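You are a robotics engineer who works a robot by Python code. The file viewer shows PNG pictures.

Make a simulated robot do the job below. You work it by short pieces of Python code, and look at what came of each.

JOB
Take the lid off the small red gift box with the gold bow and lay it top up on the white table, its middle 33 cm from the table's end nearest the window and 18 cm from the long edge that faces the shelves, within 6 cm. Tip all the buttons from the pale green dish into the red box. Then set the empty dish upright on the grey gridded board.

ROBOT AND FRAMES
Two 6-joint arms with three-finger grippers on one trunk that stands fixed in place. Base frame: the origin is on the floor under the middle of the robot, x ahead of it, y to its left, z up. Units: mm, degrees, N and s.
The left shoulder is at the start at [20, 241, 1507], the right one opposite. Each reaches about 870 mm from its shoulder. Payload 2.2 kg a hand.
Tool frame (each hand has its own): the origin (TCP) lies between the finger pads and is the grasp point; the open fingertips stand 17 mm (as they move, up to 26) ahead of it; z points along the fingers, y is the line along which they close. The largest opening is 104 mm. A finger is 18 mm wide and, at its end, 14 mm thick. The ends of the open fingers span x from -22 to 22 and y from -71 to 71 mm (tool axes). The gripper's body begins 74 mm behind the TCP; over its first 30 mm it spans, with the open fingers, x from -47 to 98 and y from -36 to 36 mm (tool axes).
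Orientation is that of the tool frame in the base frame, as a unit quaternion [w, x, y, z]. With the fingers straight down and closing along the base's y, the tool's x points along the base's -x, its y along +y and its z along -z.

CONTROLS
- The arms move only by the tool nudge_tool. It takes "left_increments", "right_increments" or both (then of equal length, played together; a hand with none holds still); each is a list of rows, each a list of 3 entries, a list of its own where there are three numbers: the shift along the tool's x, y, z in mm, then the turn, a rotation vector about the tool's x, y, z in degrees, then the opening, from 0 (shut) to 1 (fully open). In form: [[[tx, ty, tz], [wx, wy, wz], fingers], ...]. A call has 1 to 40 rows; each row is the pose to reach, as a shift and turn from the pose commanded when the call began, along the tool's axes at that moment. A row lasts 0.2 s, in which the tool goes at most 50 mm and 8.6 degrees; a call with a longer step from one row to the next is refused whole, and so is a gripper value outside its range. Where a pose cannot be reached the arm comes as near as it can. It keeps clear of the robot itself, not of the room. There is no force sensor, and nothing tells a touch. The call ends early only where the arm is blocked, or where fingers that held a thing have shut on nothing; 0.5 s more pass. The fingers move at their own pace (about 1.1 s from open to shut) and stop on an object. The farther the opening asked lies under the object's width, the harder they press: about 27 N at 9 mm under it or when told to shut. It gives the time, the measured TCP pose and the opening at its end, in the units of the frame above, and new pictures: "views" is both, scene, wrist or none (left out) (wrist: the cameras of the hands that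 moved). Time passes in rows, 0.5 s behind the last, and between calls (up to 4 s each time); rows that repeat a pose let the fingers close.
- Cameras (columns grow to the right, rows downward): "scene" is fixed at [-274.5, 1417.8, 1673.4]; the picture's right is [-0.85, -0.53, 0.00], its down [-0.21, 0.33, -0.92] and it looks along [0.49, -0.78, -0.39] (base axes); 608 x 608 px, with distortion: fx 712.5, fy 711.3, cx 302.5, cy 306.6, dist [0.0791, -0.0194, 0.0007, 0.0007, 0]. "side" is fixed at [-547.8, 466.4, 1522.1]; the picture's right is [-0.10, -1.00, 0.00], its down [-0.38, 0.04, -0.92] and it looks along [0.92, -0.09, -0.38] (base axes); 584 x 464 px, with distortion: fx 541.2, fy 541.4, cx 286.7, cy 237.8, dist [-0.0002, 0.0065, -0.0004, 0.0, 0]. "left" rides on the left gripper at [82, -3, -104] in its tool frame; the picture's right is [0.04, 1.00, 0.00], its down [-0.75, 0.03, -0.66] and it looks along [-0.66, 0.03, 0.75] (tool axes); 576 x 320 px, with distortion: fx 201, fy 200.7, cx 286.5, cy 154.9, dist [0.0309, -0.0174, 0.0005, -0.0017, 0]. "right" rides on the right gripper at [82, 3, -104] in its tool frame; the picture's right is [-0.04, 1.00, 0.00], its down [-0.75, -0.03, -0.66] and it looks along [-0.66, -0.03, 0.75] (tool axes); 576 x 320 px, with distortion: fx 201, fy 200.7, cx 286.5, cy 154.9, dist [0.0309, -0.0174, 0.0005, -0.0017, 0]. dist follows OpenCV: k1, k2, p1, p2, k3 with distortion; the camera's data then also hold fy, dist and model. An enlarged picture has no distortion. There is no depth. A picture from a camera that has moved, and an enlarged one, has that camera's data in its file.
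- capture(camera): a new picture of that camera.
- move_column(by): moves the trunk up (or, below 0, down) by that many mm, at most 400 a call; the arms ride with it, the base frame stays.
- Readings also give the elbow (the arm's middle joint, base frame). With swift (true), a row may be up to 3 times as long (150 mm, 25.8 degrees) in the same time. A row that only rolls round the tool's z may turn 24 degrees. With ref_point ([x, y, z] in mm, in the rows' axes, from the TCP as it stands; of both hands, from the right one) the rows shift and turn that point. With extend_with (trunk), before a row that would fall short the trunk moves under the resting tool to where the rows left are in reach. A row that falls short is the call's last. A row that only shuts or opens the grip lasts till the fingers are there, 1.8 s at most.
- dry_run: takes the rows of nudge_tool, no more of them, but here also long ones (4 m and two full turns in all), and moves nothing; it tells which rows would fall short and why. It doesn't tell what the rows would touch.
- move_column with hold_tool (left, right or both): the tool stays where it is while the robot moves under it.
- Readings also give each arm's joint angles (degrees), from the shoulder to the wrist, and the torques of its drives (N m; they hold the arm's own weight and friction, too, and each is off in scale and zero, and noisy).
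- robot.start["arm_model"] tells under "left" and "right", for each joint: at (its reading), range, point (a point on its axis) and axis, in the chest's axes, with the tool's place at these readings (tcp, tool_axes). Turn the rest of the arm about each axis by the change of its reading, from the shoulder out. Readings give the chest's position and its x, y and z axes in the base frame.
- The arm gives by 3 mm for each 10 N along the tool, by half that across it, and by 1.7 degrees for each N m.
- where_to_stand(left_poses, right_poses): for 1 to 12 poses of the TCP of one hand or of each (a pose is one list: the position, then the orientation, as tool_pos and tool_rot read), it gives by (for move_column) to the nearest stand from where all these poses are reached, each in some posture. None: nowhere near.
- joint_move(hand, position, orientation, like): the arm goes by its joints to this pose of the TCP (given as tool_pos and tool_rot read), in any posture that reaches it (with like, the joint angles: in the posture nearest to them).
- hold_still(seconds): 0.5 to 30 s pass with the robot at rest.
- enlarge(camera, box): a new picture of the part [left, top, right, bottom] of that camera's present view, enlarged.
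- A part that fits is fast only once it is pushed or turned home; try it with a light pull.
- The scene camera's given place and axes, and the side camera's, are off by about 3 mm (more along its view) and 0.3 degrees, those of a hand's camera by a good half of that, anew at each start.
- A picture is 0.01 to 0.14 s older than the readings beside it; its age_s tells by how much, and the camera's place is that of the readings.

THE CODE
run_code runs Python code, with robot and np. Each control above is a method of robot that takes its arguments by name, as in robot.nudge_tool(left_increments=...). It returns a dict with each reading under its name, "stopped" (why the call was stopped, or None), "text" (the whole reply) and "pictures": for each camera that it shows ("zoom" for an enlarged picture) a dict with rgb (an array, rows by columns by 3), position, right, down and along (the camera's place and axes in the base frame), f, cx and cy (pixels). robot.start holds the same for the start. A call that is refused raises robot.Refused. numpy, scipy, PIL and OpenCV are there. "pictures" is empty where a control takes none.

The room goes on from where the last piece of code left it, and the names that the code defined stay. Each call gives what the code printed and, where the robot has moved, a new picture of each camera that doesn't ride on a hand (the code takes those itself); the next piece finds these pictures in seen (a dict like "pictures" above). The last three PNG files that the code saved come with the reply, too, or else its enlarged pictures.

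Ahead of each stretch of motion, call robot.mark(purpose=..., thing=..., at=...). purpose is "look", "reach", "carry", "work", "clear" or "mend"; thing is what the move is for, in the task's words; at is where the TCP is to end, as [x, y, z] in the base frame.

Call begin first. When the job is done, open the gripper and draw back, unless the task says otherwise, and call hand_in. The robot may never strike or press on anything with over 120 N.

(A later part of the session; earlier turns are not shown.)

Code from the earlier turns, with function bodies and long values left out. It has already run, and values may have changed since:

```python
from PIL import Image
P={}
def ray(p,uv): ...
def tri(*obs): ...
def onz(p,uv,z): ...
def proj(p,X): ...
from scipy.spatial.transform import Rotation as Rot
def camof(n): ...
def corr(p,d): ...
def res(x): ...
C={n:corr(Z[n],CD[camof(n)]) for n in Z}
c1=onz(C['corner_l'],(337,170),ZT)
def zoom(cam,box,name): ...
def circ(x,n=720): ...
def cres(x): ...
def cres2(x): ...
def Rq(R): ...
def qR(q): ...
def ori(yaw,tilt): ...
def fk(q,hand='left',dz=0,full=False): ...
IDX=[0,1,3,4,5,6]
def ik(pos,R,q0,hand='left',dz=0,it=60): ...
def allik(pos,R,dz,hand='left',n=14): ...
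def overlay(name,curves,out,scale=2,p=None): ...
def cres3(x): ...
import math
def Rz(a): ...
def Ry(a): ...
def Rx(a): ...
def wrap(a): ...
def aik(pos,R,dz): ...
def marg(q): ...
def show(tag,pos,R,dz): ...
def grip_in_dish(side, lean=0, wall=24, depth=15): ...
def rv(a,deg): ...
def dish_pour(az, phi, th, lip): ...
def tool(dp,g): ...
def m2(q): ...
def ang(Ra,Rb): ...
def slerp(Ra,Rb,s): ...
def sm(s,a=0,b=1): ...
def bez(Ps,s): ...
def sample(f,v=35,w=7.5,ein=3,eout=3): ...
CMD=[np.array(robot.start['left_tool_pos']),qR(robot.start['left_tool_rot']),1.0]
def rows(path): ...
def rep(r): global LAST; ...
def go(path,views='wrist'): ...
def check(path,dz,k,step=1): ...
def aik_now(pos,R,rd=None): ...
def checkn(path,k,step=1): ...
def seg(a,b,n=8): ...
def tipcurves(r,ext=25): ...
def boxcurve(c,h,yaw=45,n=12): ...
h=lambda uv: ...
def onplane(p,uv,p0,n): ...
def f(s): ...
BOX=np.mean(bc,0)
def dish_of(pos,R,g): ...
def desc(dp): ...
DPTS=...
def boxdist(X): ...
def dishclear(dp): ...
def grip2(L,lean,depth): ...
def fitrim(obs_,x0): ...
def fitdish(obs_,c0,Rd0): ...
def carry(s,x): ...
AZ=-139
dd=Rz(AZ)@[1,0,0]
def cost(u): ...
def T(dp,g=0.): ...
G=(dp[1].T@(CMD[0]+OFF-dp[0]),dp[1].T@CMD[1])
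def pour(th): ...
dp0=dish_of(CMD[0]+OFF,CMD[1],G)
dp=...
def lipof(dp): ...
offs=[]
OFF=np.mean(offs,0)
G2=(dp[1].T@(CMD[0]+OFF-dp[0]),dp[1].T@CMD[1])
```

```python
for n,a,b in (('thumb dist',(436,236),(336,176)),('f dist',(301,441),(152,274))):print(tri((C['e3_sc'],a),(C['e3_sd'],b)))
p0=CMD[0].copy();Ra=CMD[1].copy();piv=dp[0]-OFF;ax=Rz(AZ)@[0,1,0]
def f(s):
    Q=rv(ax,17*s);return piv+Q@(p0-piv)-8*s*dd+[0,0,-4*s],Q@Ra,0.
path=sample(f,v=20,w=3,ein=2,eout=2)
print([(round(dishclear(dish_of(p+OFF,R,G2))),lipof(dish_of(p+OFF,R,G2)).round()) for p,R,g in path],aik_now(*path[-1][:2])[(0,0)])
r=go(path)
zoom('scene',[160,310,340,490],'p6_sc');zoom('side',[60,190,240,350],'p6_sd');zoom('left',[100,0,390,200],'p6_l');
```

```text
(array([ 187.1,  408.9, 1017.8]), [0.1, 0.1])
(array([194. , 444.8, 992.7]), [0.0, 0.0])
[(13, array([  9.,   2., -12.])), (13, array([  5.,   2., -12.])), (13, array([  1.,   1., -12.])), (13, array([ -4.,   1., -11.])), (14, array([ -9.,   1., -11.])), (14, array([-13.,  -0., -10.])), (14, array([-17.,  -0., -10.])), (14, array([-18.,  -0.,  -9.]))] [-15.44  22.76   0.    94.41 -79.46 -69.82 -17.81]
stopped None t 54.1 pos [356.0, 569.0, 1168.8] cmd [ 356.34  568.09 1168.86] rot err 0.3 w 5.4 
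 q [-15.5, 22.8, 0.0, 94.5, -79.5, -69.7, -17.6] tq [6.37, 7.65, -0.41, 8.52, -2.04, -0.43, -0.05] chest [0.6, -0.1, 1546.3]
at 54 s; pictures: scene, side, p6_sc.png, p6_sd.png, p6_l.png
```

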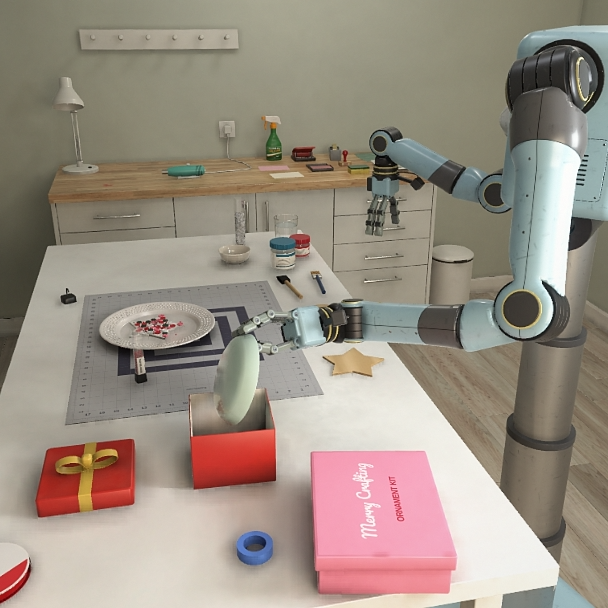

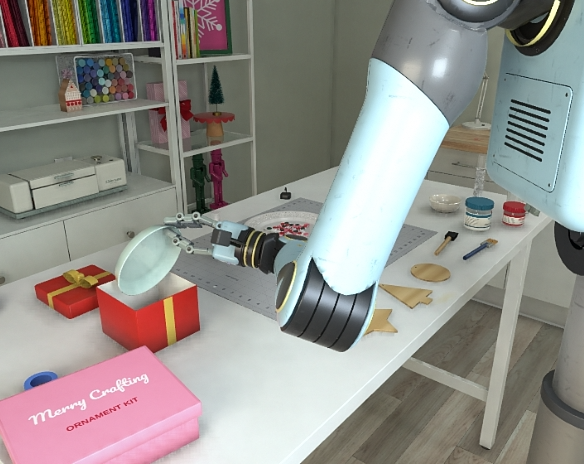

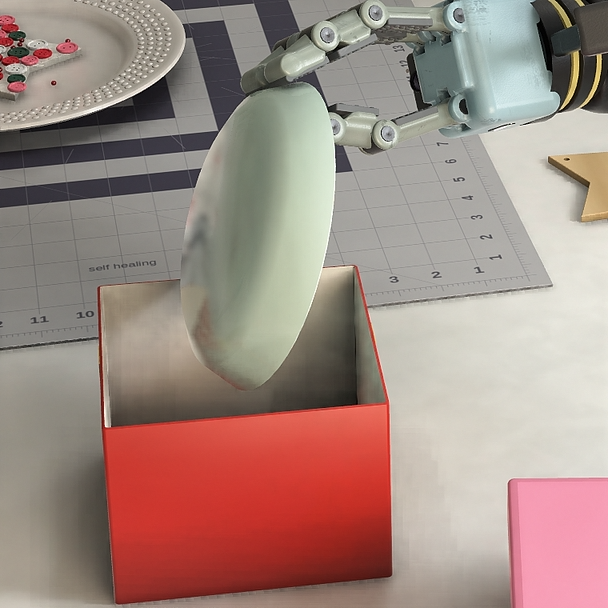

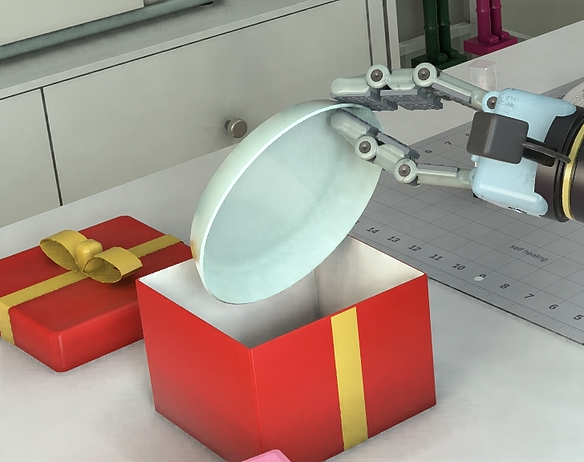

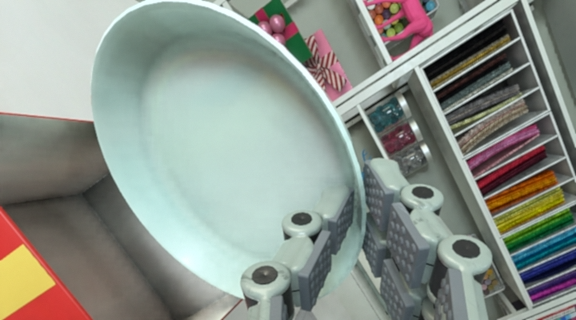

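```python
dp0=dish_of(CMD[0]+OFF,CMD[1],G2)
dp=fitdish([(C['p6_sc'],[(330,120),(335,170),(329,230),(314,290),(290,345),(265,381)]),(C['p6_sd'],[(200,262),(212,215),(245,165),(290,124),(335,104),(380,175),(360,215),(325,258),(280,291),(238,303),(210,292)])],*dp0)
print(desc(dp),lipof(dp))
G3=(dp[1].T@(CMD[0]+OFF-dp[0]),dp[1].T@CMD[1])
t=G3[0]+21.4*G3[1][:,2];print('tip',t,G3[1][:,2])
G1=(np.array([65.3,0,-11.5])-21.4*G[1][:,2],G[1])
m1=np.array([331.16,371.2,973.4]);bu=np.array([770.87-331.16,-70.64-371.2,0]);bu/=np.linalg.norm(bu);bv=np.array([-bu[1],bu[0],0])
PLC=m1+105*bu+102*bv+[0,0,25.5];print(PLC)
PSI1=-73
pE,RE=tool((PLC,Rz(PSI1)),G1);pE=pE-OFF;print(pE,aik_now(pE,RE)[(0,0)])
pH=pE+[0,0,32];RH=rv(Rz(PSI1)@[0,-1,0],5)@RE
p0=CMD[0].copy();Ra=CMD[1].copy()
def f(s):
    return bez([p0,p0+[10,-10,95],np.array([450,390,1200]),pH+[-10,20,40],pH],s),slerp(Ra,RH,0.35*s+0.65*sm(s,.2,1)),0.
path5=sample(f,v=30,w=6.5,ein=3,eout=4);print(len(path5))
for p,R,g in path5:
    q=aik_now(p,R).get((0,0));o=[]
    for g_ in(G1,G3):
        d_=dish_of(p+OFF,R,g_);o+=[round(dishclear(d_)),round((d_[0]+DPTS@d_[1].T)[:,2].min()-973.4)]
    print(desc(dish_of(p+OFF,R,G1)),o,None if q is None else q.round(0),(p+R@[95,0,-118]).round(0))
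print(robot.dry_run(left_increments=rows(path5+[(pE,RE,0)]))['text'])
```

```text
fit [-1.43 -4.64 -2.69 -1.12  4.55] 0.49654100404379103
c[ 340.  622. 1121.] tilt 111 to -130 psi -65 [ -8.83   1.73 -14.16]
tip [ 65.21   3.38 -10.8 ] [-0.36  0.07 -0.93]
[477.53 368.73 998.9 ]
[ 503.16  290.15 1000.48] [  36.24   -7.04    0.     36.4   -40.62  -89.09 -151.87]
26
c[ 349.  636. 1134.] tilt 127 to -139 psi -83 [22, 102, 13, 85] [-16.  23.   0.  96. -78. -70. -19.] [ 234.  488. 1212.]
c[ 351.  632. 1148.] tilt 125 to -141 psi -82 [31, 115, 20, 98] [-17.  24.   0.  99. -76. -70. -24.] [ 237.  485. 1230.]
c[ 358.  617. 1164.] tilt 122 to -143 psi -80 [40, 129, 27, 114] [-17.  24.   0. 104. -73. -69. -33.] [ 247.  473. 1254.]
c[ 370.  592. 1171.] tilt 118 to -146 psi -79 [40, 134, 27, 121] [-15.  20.   0. 107. -72. -68. -42.] [ 263.  451. 1270.]
c[ 381.  568. 1170.] tilt 113 to -149 psi -77 [36, 129, 26, 119] [-14.  16.   0. 109. -70. -65. -52.] [ 279.  432. 1281.]
c[ 388.  549. 1165.] tilt 108 to -152 psi -75 [34, 123, 26, 116] [-13.  13.   0. 110. -67. -64. -61.] [ 295.  419. 1288.]
c[ 395.  533. 1160.] tilt 102 to -155 psi -73 [33, 115, 28, 112] [-12.  11.   0. 111. -64. -63. -71.] [ 310.  407. 1294.]
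c[ 400.  519. 1154.] tilt 97 to -157 psi -71 [35, 109, 32, 108] [-11.   9.   0. 112. -61. -63. -80.] [ 326.  397. 1298.]
c[ 406.  506. 1148.] tilt 91 to -159 psi -70 [38, 102, 36, 105] [ -9.   7.   0. 112. -57. -64. -89.] [ 343.  388. 1300.]
c[ 410.  493. 1142.] tilt 85 to -161 psi -68 [42, 96, 42, 101] [ -8.   5.   0. 112. -54. -65. -97.] [ 361.  379. 1301.]
c[ 415.  482. 1135.] tilt 79 to -163 psi -67 [47, 90, 49, 99] [  -6.    3.    0.  112.  -51.  -67. -105.] [ 379.  371. 1301.]
c[ 420.  471. 1129.] tilt 73 to -165 psi -67 [53, 86, 56, 96] [  -4.    2.    0.  111.  -48.  -70. -112.] [ 397.  363. 1299.]
c[ 424.  460. 1122.] tilt 67 to -166 psi -66 [60, 81, 63, 92] [  -2.    1.    0.  109.  -46.  -72. -119.] [ 416.  355. 1295.]
c[ 429.  450. 1115.] tilt 61 to -168 psi -66 [67, 76, 70, 89] [  -0.   -1.    0.  107.  -44.  -75. -125.] [ 436.  347. 1289.]
c[ 433.  441. 1108.] tilt 55 to -170 psi -66 [75, 71, 77, 86] [   2.   -2.    0.  105.  -43.  -78. -131.] [ 455.  339. 1282.]
c[ 438.  431. 1101.] tilt 49 to -172 psi -66 [83, 66, 84, 83] [   5.   -3.    0.  102.  -42.  -81. -136.] [ 475.  331. 1273.]
c[ 442.  423. 1093.] tilt 44 to -174 psi -66 [91, 62, 92, 80] [   7.   -3.    0.   99.  -41.  -84. -141.] [ 494.  323. 1262.]
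c[ 447.  414. 1085.] tilt 38 to -176 psi -66 [100, 58, 100, 77] [  10.   -4.    0.   95.  -40.  -87. -145.] [ 513.  314. 1249.]
c[ 452.  406. 1077.] tilt 32 to -178 psi -67 [108, 53, 108, 74] [  13.   -5.    0.   91.  -39.  -90. -149.] [ 531.  305. 1235.]
c[ 457.  398. 1068.] tilt 26 to 179 psi -68 [117, 49, 116, 69] [  16.   -5.    0.   86.  -39.  -92. -152.] [ 549.  296. 1219.]
c[ 462.  391. 1059.] tilt 20 to 174 psi -69 [125, 44, 125, 64] [  19.   -5.    0.   80.  -38.  -94. -155.] [ 566.  287. 1201.]
c[ 467.  383. 1049.] tilt 14 to 167 psi -70 [133, 38, 135, 58] [  22.   -6.    0.   73.  -38.  -96. -157.] [ 582.  277. 1181.]
c[ 471.  377. 1040.] tilt 9 to 155 psi -71 [140, 33, 143, 49] [  26.   -6.    0.   66.  -37.  -96. -159.] [ 595.  268. 1162.]
c[ 475.  372. 1032.] tilt 6 to 136 psi -72 [146, 27, 150, 41] [  28.   -6.    0.   60.  -37.  -96. -160.] [ 604.  261. 1147.]
c[ 477.  369. 1026.] tilt 5 to 115 psi -73 [149, 23, 154, 35] [  30.   -6.    0.   55.  -36.  -96. -160.] [ 610.  257. 1136.]
c[ 478.  368. 1024.] tilt 5 to 107 psi -73 [151, 21, 156, 33] [  31.   -6.    0.   54.  -36.  -96. -160.] [ 611.  256. 1133.]
every row is in reach
at 54 s; pictures: scene, side
```

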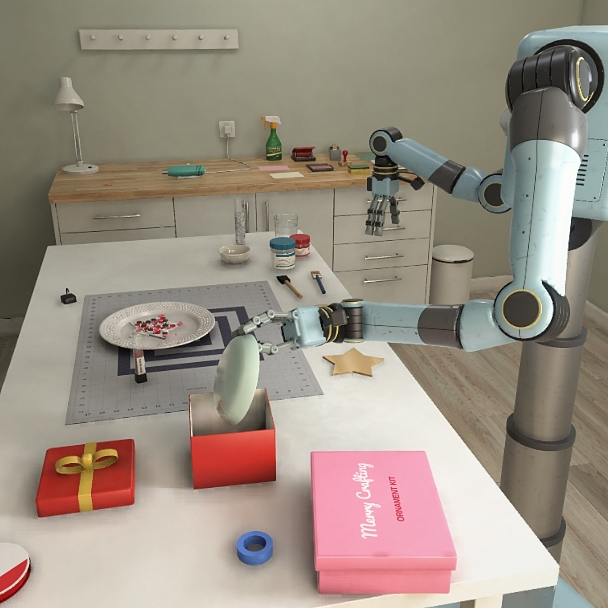

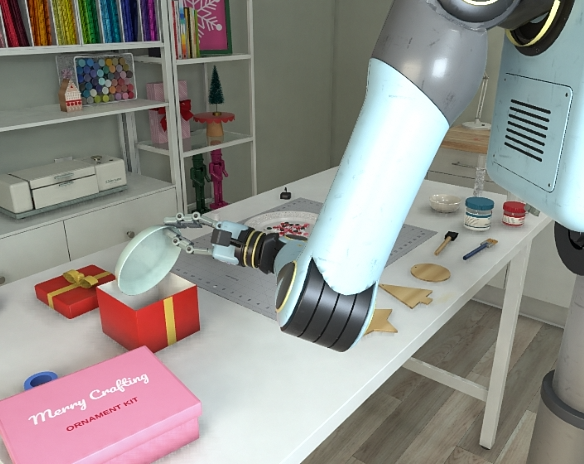

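```python
pH=pE+[0,0,26];RH=rv(Rz(PSI1)@[0,-1,0],3)@RE
def f(s):
    return bez([p0,p0+[10,-10,115],np.array([455,370,1130]),pH+[-8,16,10],pH],s),slerp(Ra,RH,0.35*s+0.65*sm(s,.2,1)),0.
path5=sample(f,v=30,w=6.5,ein=3,eout=4);O=[]
for p,R,g in path5:
    q=aik_now(p,R).get((0,0));o=[]
    for g_ in(G1,G3):
        d_=dish_of(p+OFF,R,g_);o+=[round(dishclear(d_)),round((d_[0]+DPTS@d_[1].T)[:,2].min()-973.4)]
    O.append(o+[round(marg(q)),round(100*abs(R[2,0]))])
O=np.array(O);print(O.T)
d=robot.dry_run(left_increments=rows(path5));print(d['text'])
if 'every row' in d['text'] and O[2:,[0,2]].min()>=16 and O[:,[1,3]].min()>=15:
    robot.mark(purpose='carry',thing='empty pale green dish',at=pE.round().tolist())
    r=go(path5)
    zoom('scene',[170,270,330,430],'q1_sc');zoom('side',[220,190,380,330],'q1_sd')
    Image.fromarray(r['pictures']['left']['rgb']).resize((1152,640),Image.LANCZOS).save('left.png')
```

```text
[[ 22  31  41  36  26  21  19  21  25  32  40  49  59  69  78  88  96 104
  112 120 127 135 141 146 149 150]
 [102 115 129 129 119 108  96  86  76  68  61  54  49  43  38  34  30  28
   25  23  21  20  20  20  19  19]
 [ 13  21  27  23  16  13  13  17  23  31  39  47  56  65  74  83  92 101
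  110 119 128 138 146 152 155 157]
 [ 85  98 114 116 109 100  92  85  79  73  69  64  60  56  53  51  49  47
   45  43  41  38  34  31  28  28]
 [ 45  45  40  38  37  35  32  29  27  26  24  23  21  20  20  19  18  18
   17  17  17  17  16  15  14  14]
 [ 54  56  61  65  71  77  81  85  87  88  88  87  85  81  77  71  65  57
   49  41  31  21  13   6   2   1]]
every row is in reach
at 54 s; pictures: scene, side
```

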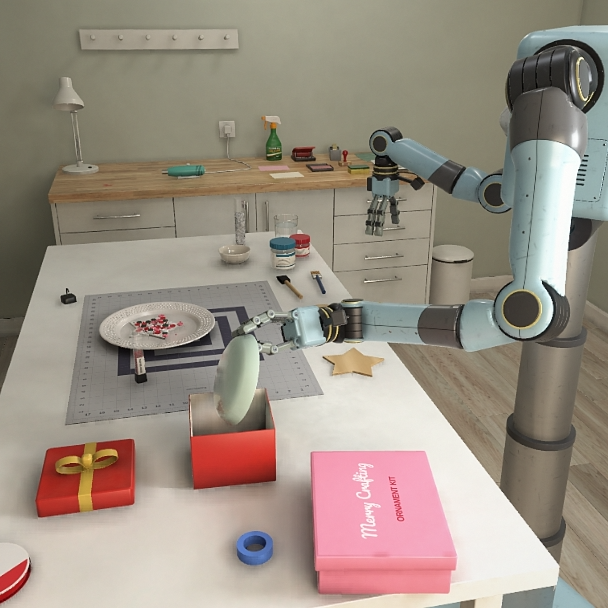

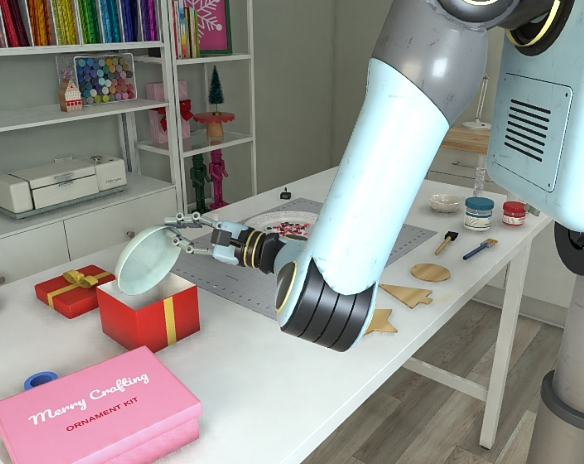

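```python
ea=Rot.from_matrix(Ra).as_euler('ZYX',degrees=True);eb=Rot.from_matrix(RH).as_euler('ZYX',degrees=True);de=wrap(eb-ea);print(ea,de)
def mk(mix):
    def f(s):
        u=0.35*s+0.65*sm(s,.2,1)
        R=slerp(slerp(Ra,RH,u),Rot.from_euler('ZYX',ea+u*de,degrees=True).as_matrix(),mix)
        return bez([p0,p0+[10,-15,135],np.array([450,365,1150]),pH+[-8,16,15],pH],s),R,0.
    return sample(f,v=30,w=6.5,ein=3,eout=4)
for mix in (.5,.75):
    path5=mk(mix);O=[]
    for p,R,g in path5:
        q=aik_now(p,R).get((0,0));o=[]
        for g_ in(G1,G3):
            d_=dish_of(p+OFF,R,g_);o+=[round(dishclear(d_)),round((d_[0]+DPTS@d_[1].T)[:,2].min()-973.4)]
        O.append(o+[round(marg(q)),round(100*abs(R[2,0]))]+q[IDX].round().astype(int).tolist())
    O=np.array(O)
    with np.printoptions(linewidth=200):print(O.T)
```

```text
[160.4  -32.36  81.82] [-143.98   31.81  132.91]
[[  22   31   44   44   37   29   28   30   36   44   53   62   71   80   88   95  101  107  112  117  121  126  131  136  142  146  149  150]
 [ 102  115  132  138  130  115  100   86   74   63   54   46   39   34   29   25   21   19   18   17   16   16   17   17   18   19   19   19]
 [  13   21   30   30   25   22   23   27   34   41   49   57   65   72   79   86   93   99  105  111  117  123  130  138  145  151  155  157]
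 [  85   98  116  124  118  107   95   85   77   70   64   58   53   50   47   45   44   44   43   43   44   44   43   40   35   31   28   28]
 [  45   44   39   35   33   31   30   29   28   28   29   30   31   30   29   29   26   23   21   20   18   18   18   18   16   15   14   14]
 [  54   54   56   58   60   62   64   65   66   66   66   65   63   61   58   55   51   46   42   36   31   25   19   13    8    4    2    1]
 [ -16  -17  -17  -16  -15  -14  -13  -12  -11  -10   -8   -6   -4   -1    1    4    7    9   12   15   18   20   23   26   28   30   32   32]
 [  23   24   25   22   18   14   12   11   10    9    9    8    8    7    6    6    5    3    2    1    0   -2   -3   -4   -5   -6   -7   -7]
 [  96  100  105  109  111  113  114  115  116  116  115  114  113  111  108  105  102   98   94   89   84   78   72   65   59   54   51   50]
 [ -78  -76  -71  -69  -68  -64  -58  -52  -46  -40  -35  -30  -26  -23  -21  -20  -19  -19  -20  -22  -24  -26  -29  -32  -35  -37  -38  -38]
 [ -70  -70  -70  -69  -67  -64  -63  -63  -65  -67  -69  -72  -76  -79  -83  -86  -89  -92  -94  -95  -97  -97  -97  -97  -96  -95  -95  -95]
 [ -19  -23  -29  -37  -44  -52  -60  -68  -76  -83  -90  -96 -102 -108 -114 -119 -124 -129 -134 -139 -143 -147 -150 -154 -156 -157 -158 -158]]
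[[  22   30   43   42   34   28   28   33   41   51   61   72   82   91   99  105  111  115  119  122  125  128  131  134  138  143  147  149  150]
 [ 102  115  131  136  126  110   94   80   67   56   46   37   31   25   20   16   13   10    9    9    9   10   10   12   14   16   18   19   19]
 [  13   20   29   28   23   21   24   30   38   47   56   65   74   82   89   95  101  105  110  114  117  122  127  132  139  146  152  155  157]
 [  85   98  115  122  114  102   90   80   70   63   57   51   46   42   39   37   37   36   36   37   38   40   42   43   38   33   30   28   28]
 [  45   44   38   34   32   30   28   27   26   26   26   27   29   31   31   28   24   21   19   17   16   15   15   16   17   16   15   14   14]
 [  54   54   54   54   54   54   54   54   53   53   51   50   48   46   43   41   38   35   31   28   24   20   16   12    9    5    3    1    1]
 [ -16  -17  -17  -16  -15  -15  -14  -13  -12  -11   -9   -7   -5   -2    1    4    7    9   12   15   18   20   23   25   28   30   31   32   32]
 [  23   24   25   22   18   15   14   13   13   14   14   14   14   14   13   12   11    9    8    6    4    2    0   -2   -3   -5   -6   -7   -7]
 [  96  100  106  110  112  114  116  117  118  118  118  117  115  113  110  107  104  100   95   91   86   80   75   69   63   57   53   51   50]
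 [ -78  -75  -71  -68  -65  -60  -53  -46  -38  -31  -25  -19  -14  -10   -7   -5   -5   -5   -7   -9  -12  -16  -20  -24  -29  -33  -36  -38  -38]
 [ -70  -70  -70  -69  -66  -64  -63  -64  -65  -67  -70  -73  -77  -80  -84  -87  -91  -94  -96  -98  -99 -100 -100  -99  -98  -97  -96  -95  -95]
 [ -19  -22  -28  -35  -41  -48  -55  -62  -69  -75  -81  -87  -93  -98 -104 -110 -115 -121 -127 -132 -137 -142 -146 -150 -154 -156 -157 -158 -158]]
at 54 s; pictures: none, as the robot has not moved
```

```python
path5=mk(.5)
d=robot.dry_run(left_increments=rows(path5));print(d['text'])
if 'every row' in d['text']:
    robot.mark(purpose='carry',thing='empty pale green dish',at=pE.round().tolist())
    r=go(path5)
    zoom('scene',[170,270,330,430],'q1_sc');zoom('side',[200,200,360,340],'q1_sd')
    Image.fromarray(r['pictures']['left']['rgb']).resize((1152,640),Image.LANCZOS).save('left.png')
```

```text
every row is in reach
stopped None t 60.5 pos [503.9, 288.0, 1027.2] cmd [ 503.16  290.15 1026.48] rot err 0.04 w 5.4 
 q [32.2, -6.9, 0.0, 49.8, -38.4, -94.8, -157.9] tq [18.07, -1.82, -0.43, 8.71, -1.06, -0.48, -0.04] chest [0.9, -0.5, 1546.7]
at 60 s; pictures: scene, side, q1_sc.png, q1_sd.png, left.png
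```

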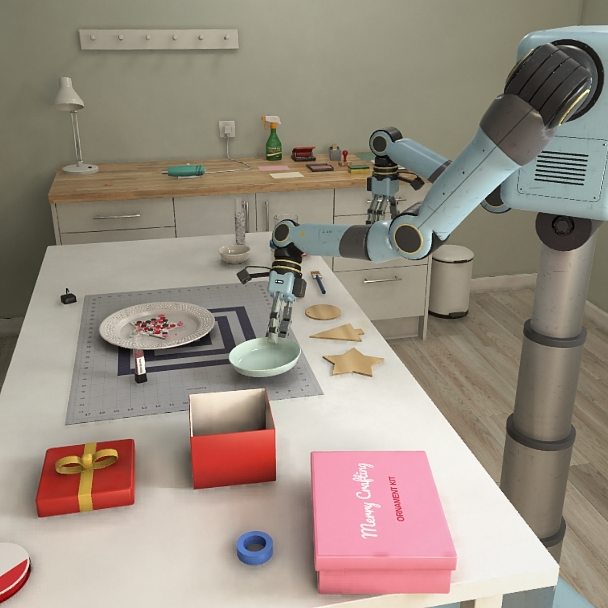

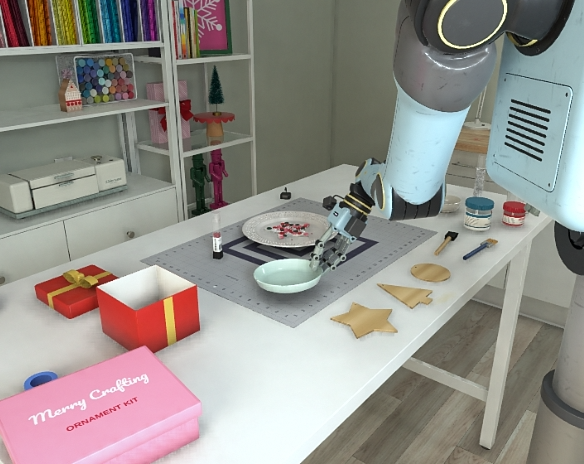

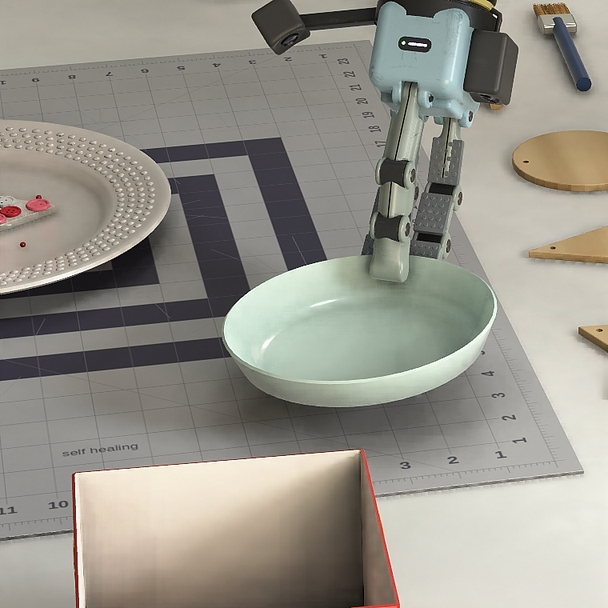

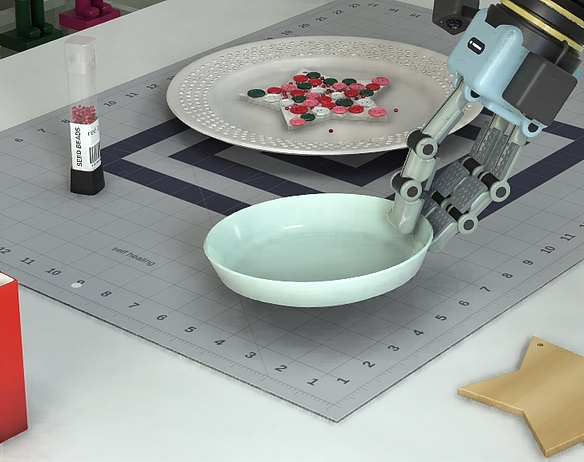

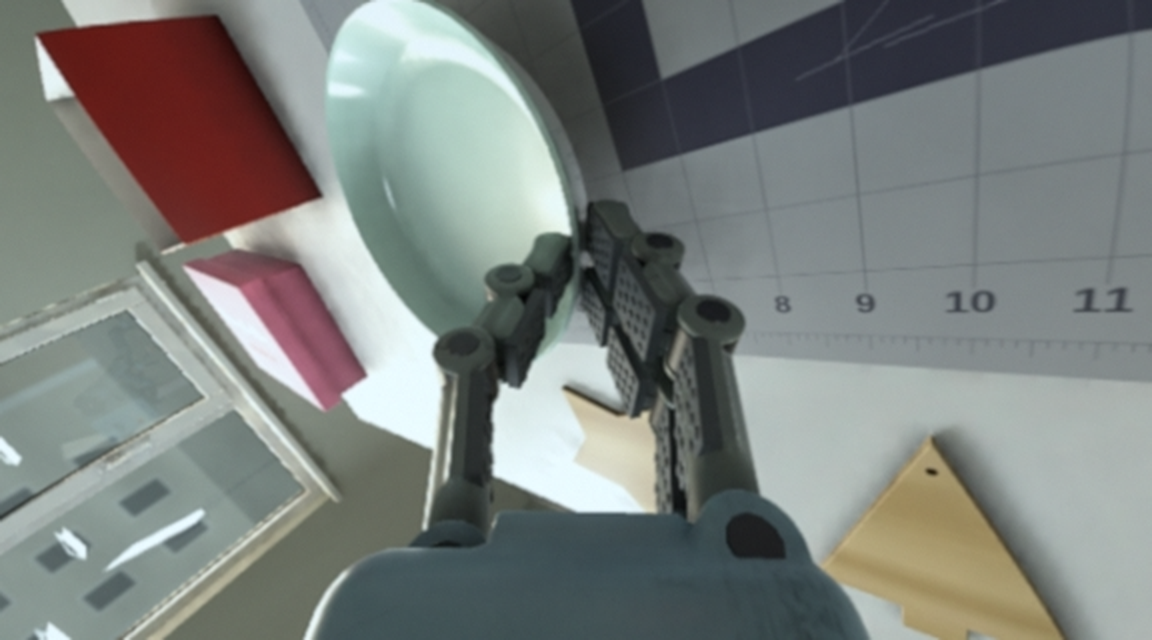

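```python
dp0=dish_of(CMD[0]+OFF,CMD[1],G1)
dp=fitdish([(C['q1_sc'],[(222,332),(240,300),(290,270),(345,256),(450,263),(485,281),(497,306),(475,343),(420,370),(340,384),(275,379),(235,357)]),(C['q1_sd'],[(203,246),(220,220),(270,199),(330,193),(385,199),(432,235),(410,260),(360,277),(300,283),(245,277),(215,263)])],*dp0)
print(desc(dp0));print(desc(dp))
G4=(dp[1].T@(CMD[0]+OFF-dp[0]),dp[1].T@CMD[1]);print('tip',G4[0]+21.4*G4[1][:,2],G4[1])
psi=math.degrees(math.atan2(dp[1][1,0],dp[1][0,0]))
pE,RE=tool((np.array([dp[0][0]-2,dp[0][1],998.6]),Rz(psi)),G4);pE-=OFF
print(pE,aik_now(pE,RE)[(0,0)],(dp[0]-m1)@bu,(dp[0]-m1)@bv)
for b,u in((10,3),(25,10),(40,40),(50,100),(40,150)):
    p=pE-b*RE[:,2]+[0,0,u];print(b,u,aik_now(p,RE).get((0,0)))
```

```text
fit [-6.71  0.64  2.73 -4.32  1.06] 1.1781896928297861
c[ 478.  368. 1021.] tilt 3 to 107 psi -73
c[ 471.  369. 1024.] tilt 5 to 41 psi -73
tip [ 67.97   7.25 -12.6 ] [[ 0.01  0.8  -0.6 ]
 [ 1.    0.04  0.07]
 [ 0.08 -0.6  -0.8 ]]
[500.9  289.88 999.26] [  31.39   -7.43    0.     44.73  -42.    -88.12 -151.62] 100.16313479498314 97.51103588078793
10 3 [  30.88   -8.15    0.     47.52  -42.55  -90.11 -152.82]
25 10 [  30.24   -9.31    0.     51.86  -43.56  -93.29 -154.86]
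40 40 [  29.3   -10.98    0.     60.7   -45.6   -99.48 -159.88]
50 100 [  29.84  -12.98    0.     71.72  -49.33 -107.97 -167.99]
40 150 [  30.95  -13.11    0.     77.69  -51.34 -112.69 -173.59]
at 60 s; pictures: none, as the robot has not moved
```

```python
p0=CMD[0].copy();Ra=CMD[1].copy()
path=sample(lambda s:(p0+(pE-p0)*s,slerp(Ra,RE,sm(s,0,.8)),0.),v=8,w=3,ein=2,eout=4)
robot.mark(purpose='carry',thing='empty pale green dish',at=pE.round().tolist())
r=go(path)
zoom('scene',[205,295,325,415],'q2_sc');zoom('side',[230,220,360,323],'q2_sd')
dpE=dish_of(pE+OFF,RE,G4)
cv=[(circ([dpE[0][0],dpE[0][1],998.9,73],90),(255,0,0))]
overlay('q2_sc',cv,'o1.png');overlay('q2_sd',cv,'o2.png')
```

```text
stopped None t 62.1 pos [499.1, 289.7, 1000.5] cmd [500.9  289.88 999.26] rot err 0.23 w 5.4 
 q [31.3, -7.5, 0.0, 45.3, -41.9, -88.6, -152.0] tq [18.37, -1.72, -0.59, 8.48, -1.19, -0.34, 0.0] chest [0.5, -0.4, 1546.7]
at 62 s; pictures: scene, side, q2_sd.png, o1.png, o2.png
```

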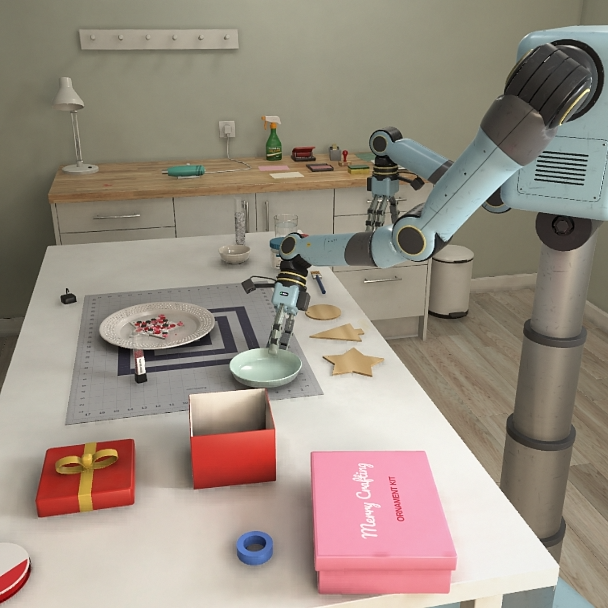

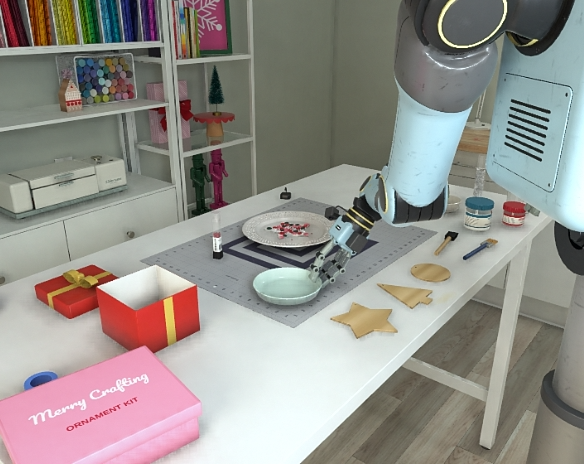

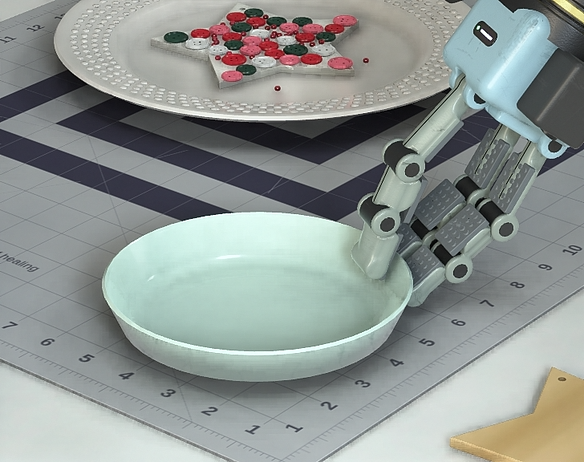

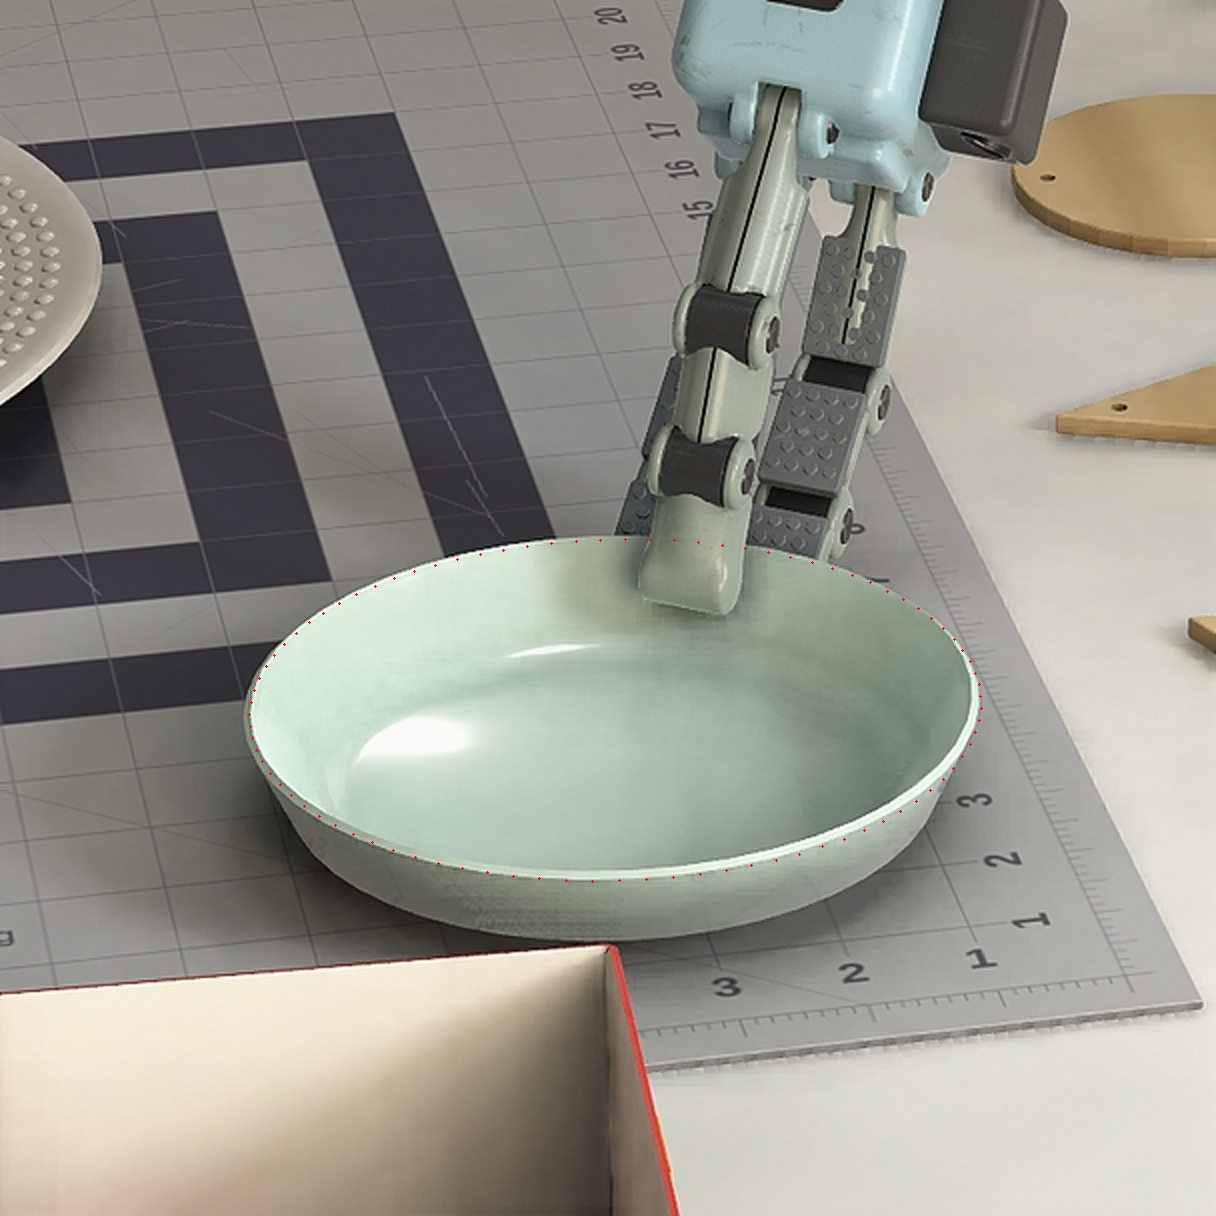

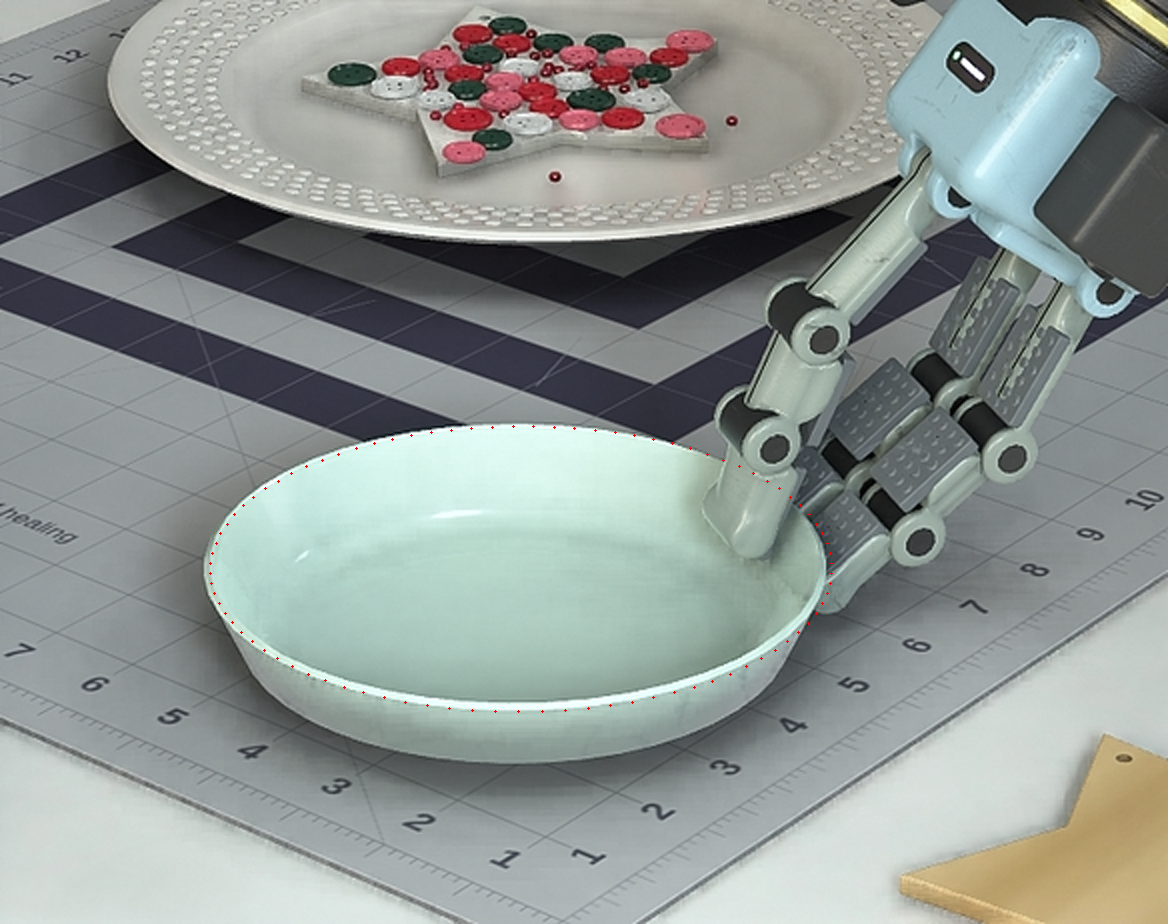

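```python
p0=CMD[0].copy();po=p0-4*RE[:,1]+[0,0,.5]
RF=rv(Rz(psi)@[0,-1,0],15)@RE;pF=p0-45*RE[:,2]+[0,0,125]
path=[((p0+po)/2,RE,.17),(po,RE,.17)]+sample(lambda s:(bez([po,po-45*RE[:,2]+[0,0,12],pF],s),slerp(RE,RF,sm(s,.3,1)),.17+.83*sm(s,.5,1)),v=28,ein=4,eout=3)
checkn(path,(0,0),3)
robot.mark(purpose='clear',thing='empty pale green dish',at=pF.round().tolist())
r=go(path)
Image.fromarray(r['pictures']['left']['rgb']).resize((1152,640),Image.LANCZOS).save('left.png')
zoom('scene',[10,280,338,608],'f_sc');zoom('side',[10,180,350,450],'f_sd');
```

```text
[ 500.  291. 1001.] 0.17 (array([  31.,   -7.,    0.,   45.,  -42.,  -88., -152.]), 16)
[ 501.  287. 1013.] 0.17 (array([  30.,   -8.,    0.,   49.,  -42.,  -91., -154.]), 15)
[ 504.  271. 1073.] 0.19 (array([  28.,  -10.,    0.,   65.,  -41., -100., -162.]), 10)
[ 505.  264. 1144.] 0.95 (array([  28.,   -8.,    0.,   82.,  -32., -111., -169.]), 3)
[ 506.  263. 1160.] 1.0 (array([  29.,   -8.,    0.,   84.,  -32., -113., -170.]), 2)
stopped None t 64.9 pos [507.6, 263.0, 1160.6] cmd [ 505.57  263.21 1160.2 ] rot err 0.28 w 103.5 
 q [28.8, -8.2, 0.0, 83.8, -32.0, -113.5, -170.1] tq [17.66, -3.01, -0.36, 8.26, -0.68, -0.05, 0.0] chest [0.6, -0.3, 1546.6]
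at 65 s; pictures: scene, side, left.png, f_sc.png, f_sd.png
```

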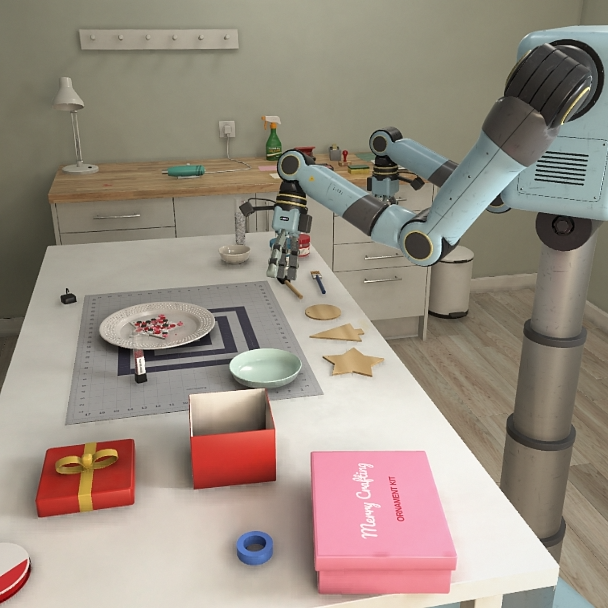

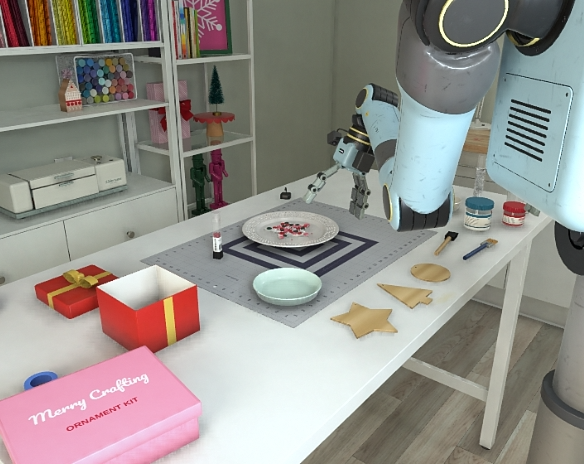

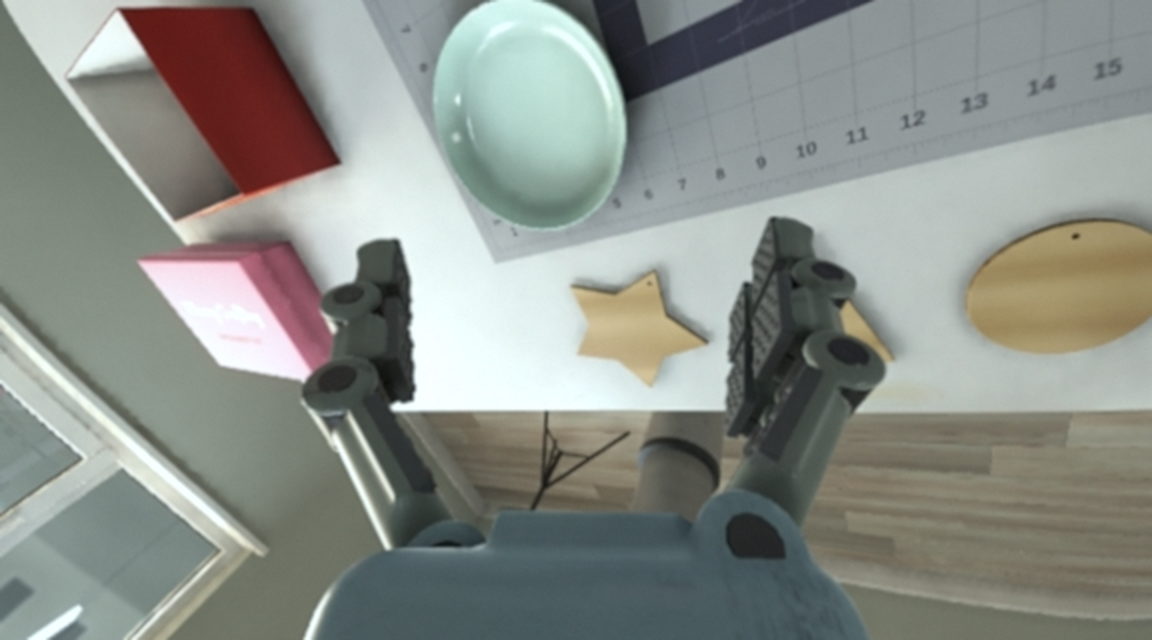

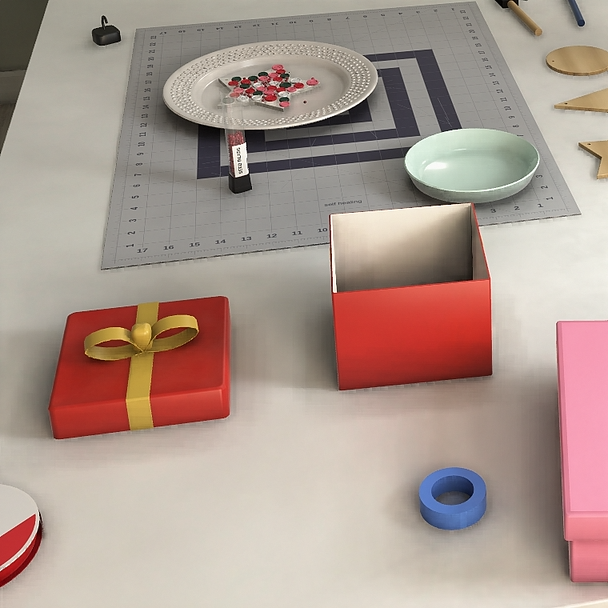

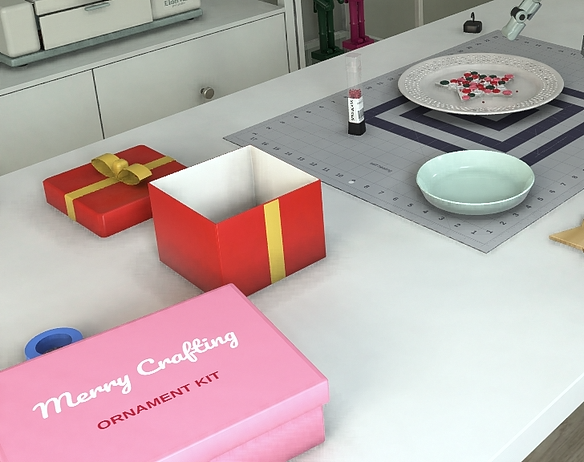

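```python
for n in ('p3_l','p6_l'):
    o=(C[n]['position']-BOX)@Rz(AZ);k=(o[2]+94)/o[2]
    lo_=np.maximum(-62,o[:2]+k*(-62-o[:2]));hi_=np.minimum(62,o[:2]+k*(62-o[:2]))
    print(n,o,lo_,hi_,np.prod(np.maximum(hi_-lo_,0))/124**2)
a=P['scene']['rgb'].astype(float);b=seen['scene']['rgb'].astype(float)
d1=np.clip(np.abs(a-b*a.mean()/b.mean()).max(2)*3,0,255).astype(np.uint8)
a=P['side']['rgb'].astype(float);b=seen['side']['rgb'].astype(float)
d2=np.clip(np.abs(a-b).max(2)*3,0,255).astype(np.uint8)
Image.fromarray(np.hstack([d1,np.pad(d2,((0,144),(0,0)))])).save('diff.png')
lc=np.mean([onz(C['f_sc'],uv,1000.5) for uv in((48,408),(229,386),(229,295),(68,312))],0);print((lc-c1)@[.7071,-.7071,0],(lc-c1)@[-.7071,-.7071,0])
p=robot.capture(camera='right')['pictures']['right'];Image.fromarray(p['rgb']).resize((1152,640),Image.LANCZOS).save('right.png')
```

```text
p3_l [147.72  38.79 177.5 ] [-62. -62.] [16.61 62.  ] 0.6339141642413509
p6_l [168.8   38.97 130.07] [-62. -62.] [-15.18  62.  ] 0.37756431363083554
324.7560727036807 183.60147386835686
at 65 s; pictures: diff.png, right.png
```

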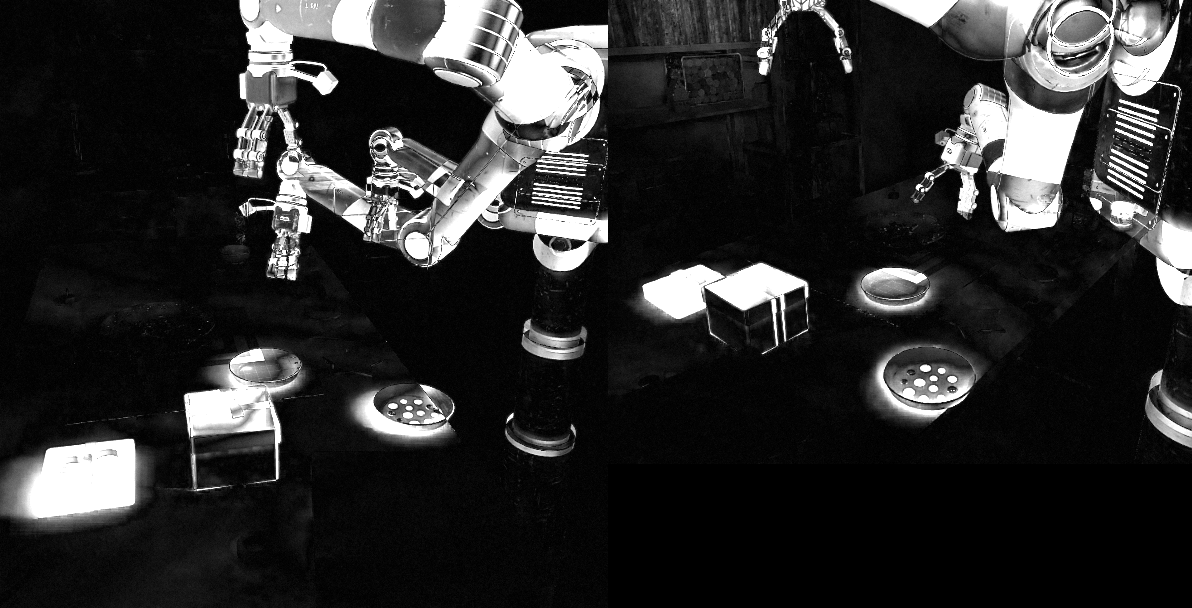

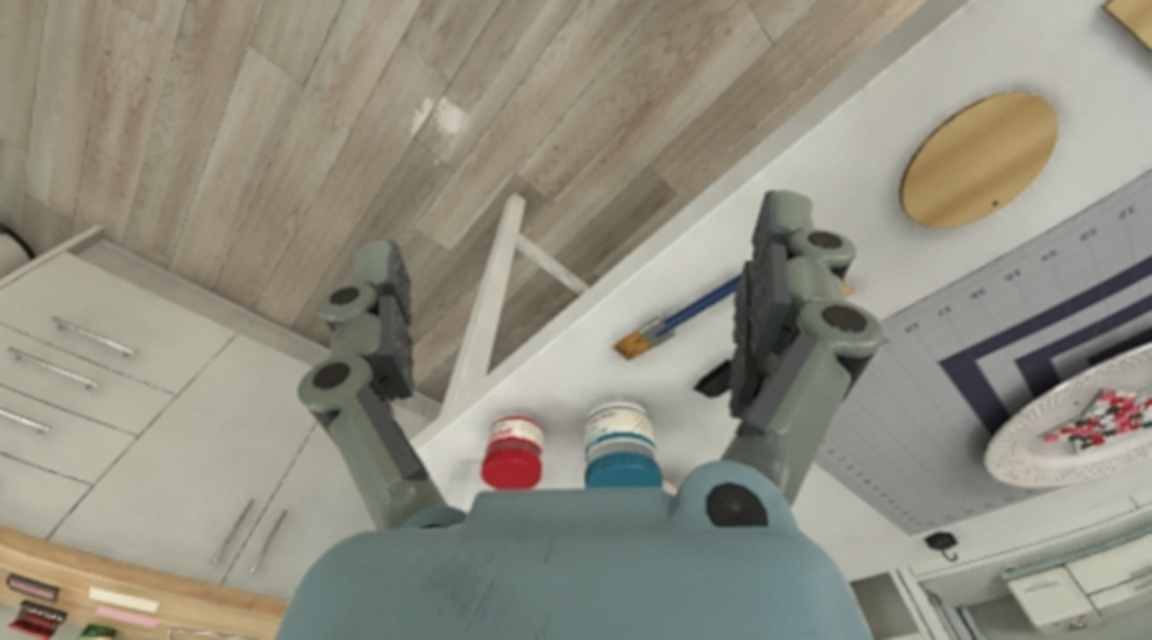

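Request:
hand_in()

```text
Handed in.
```

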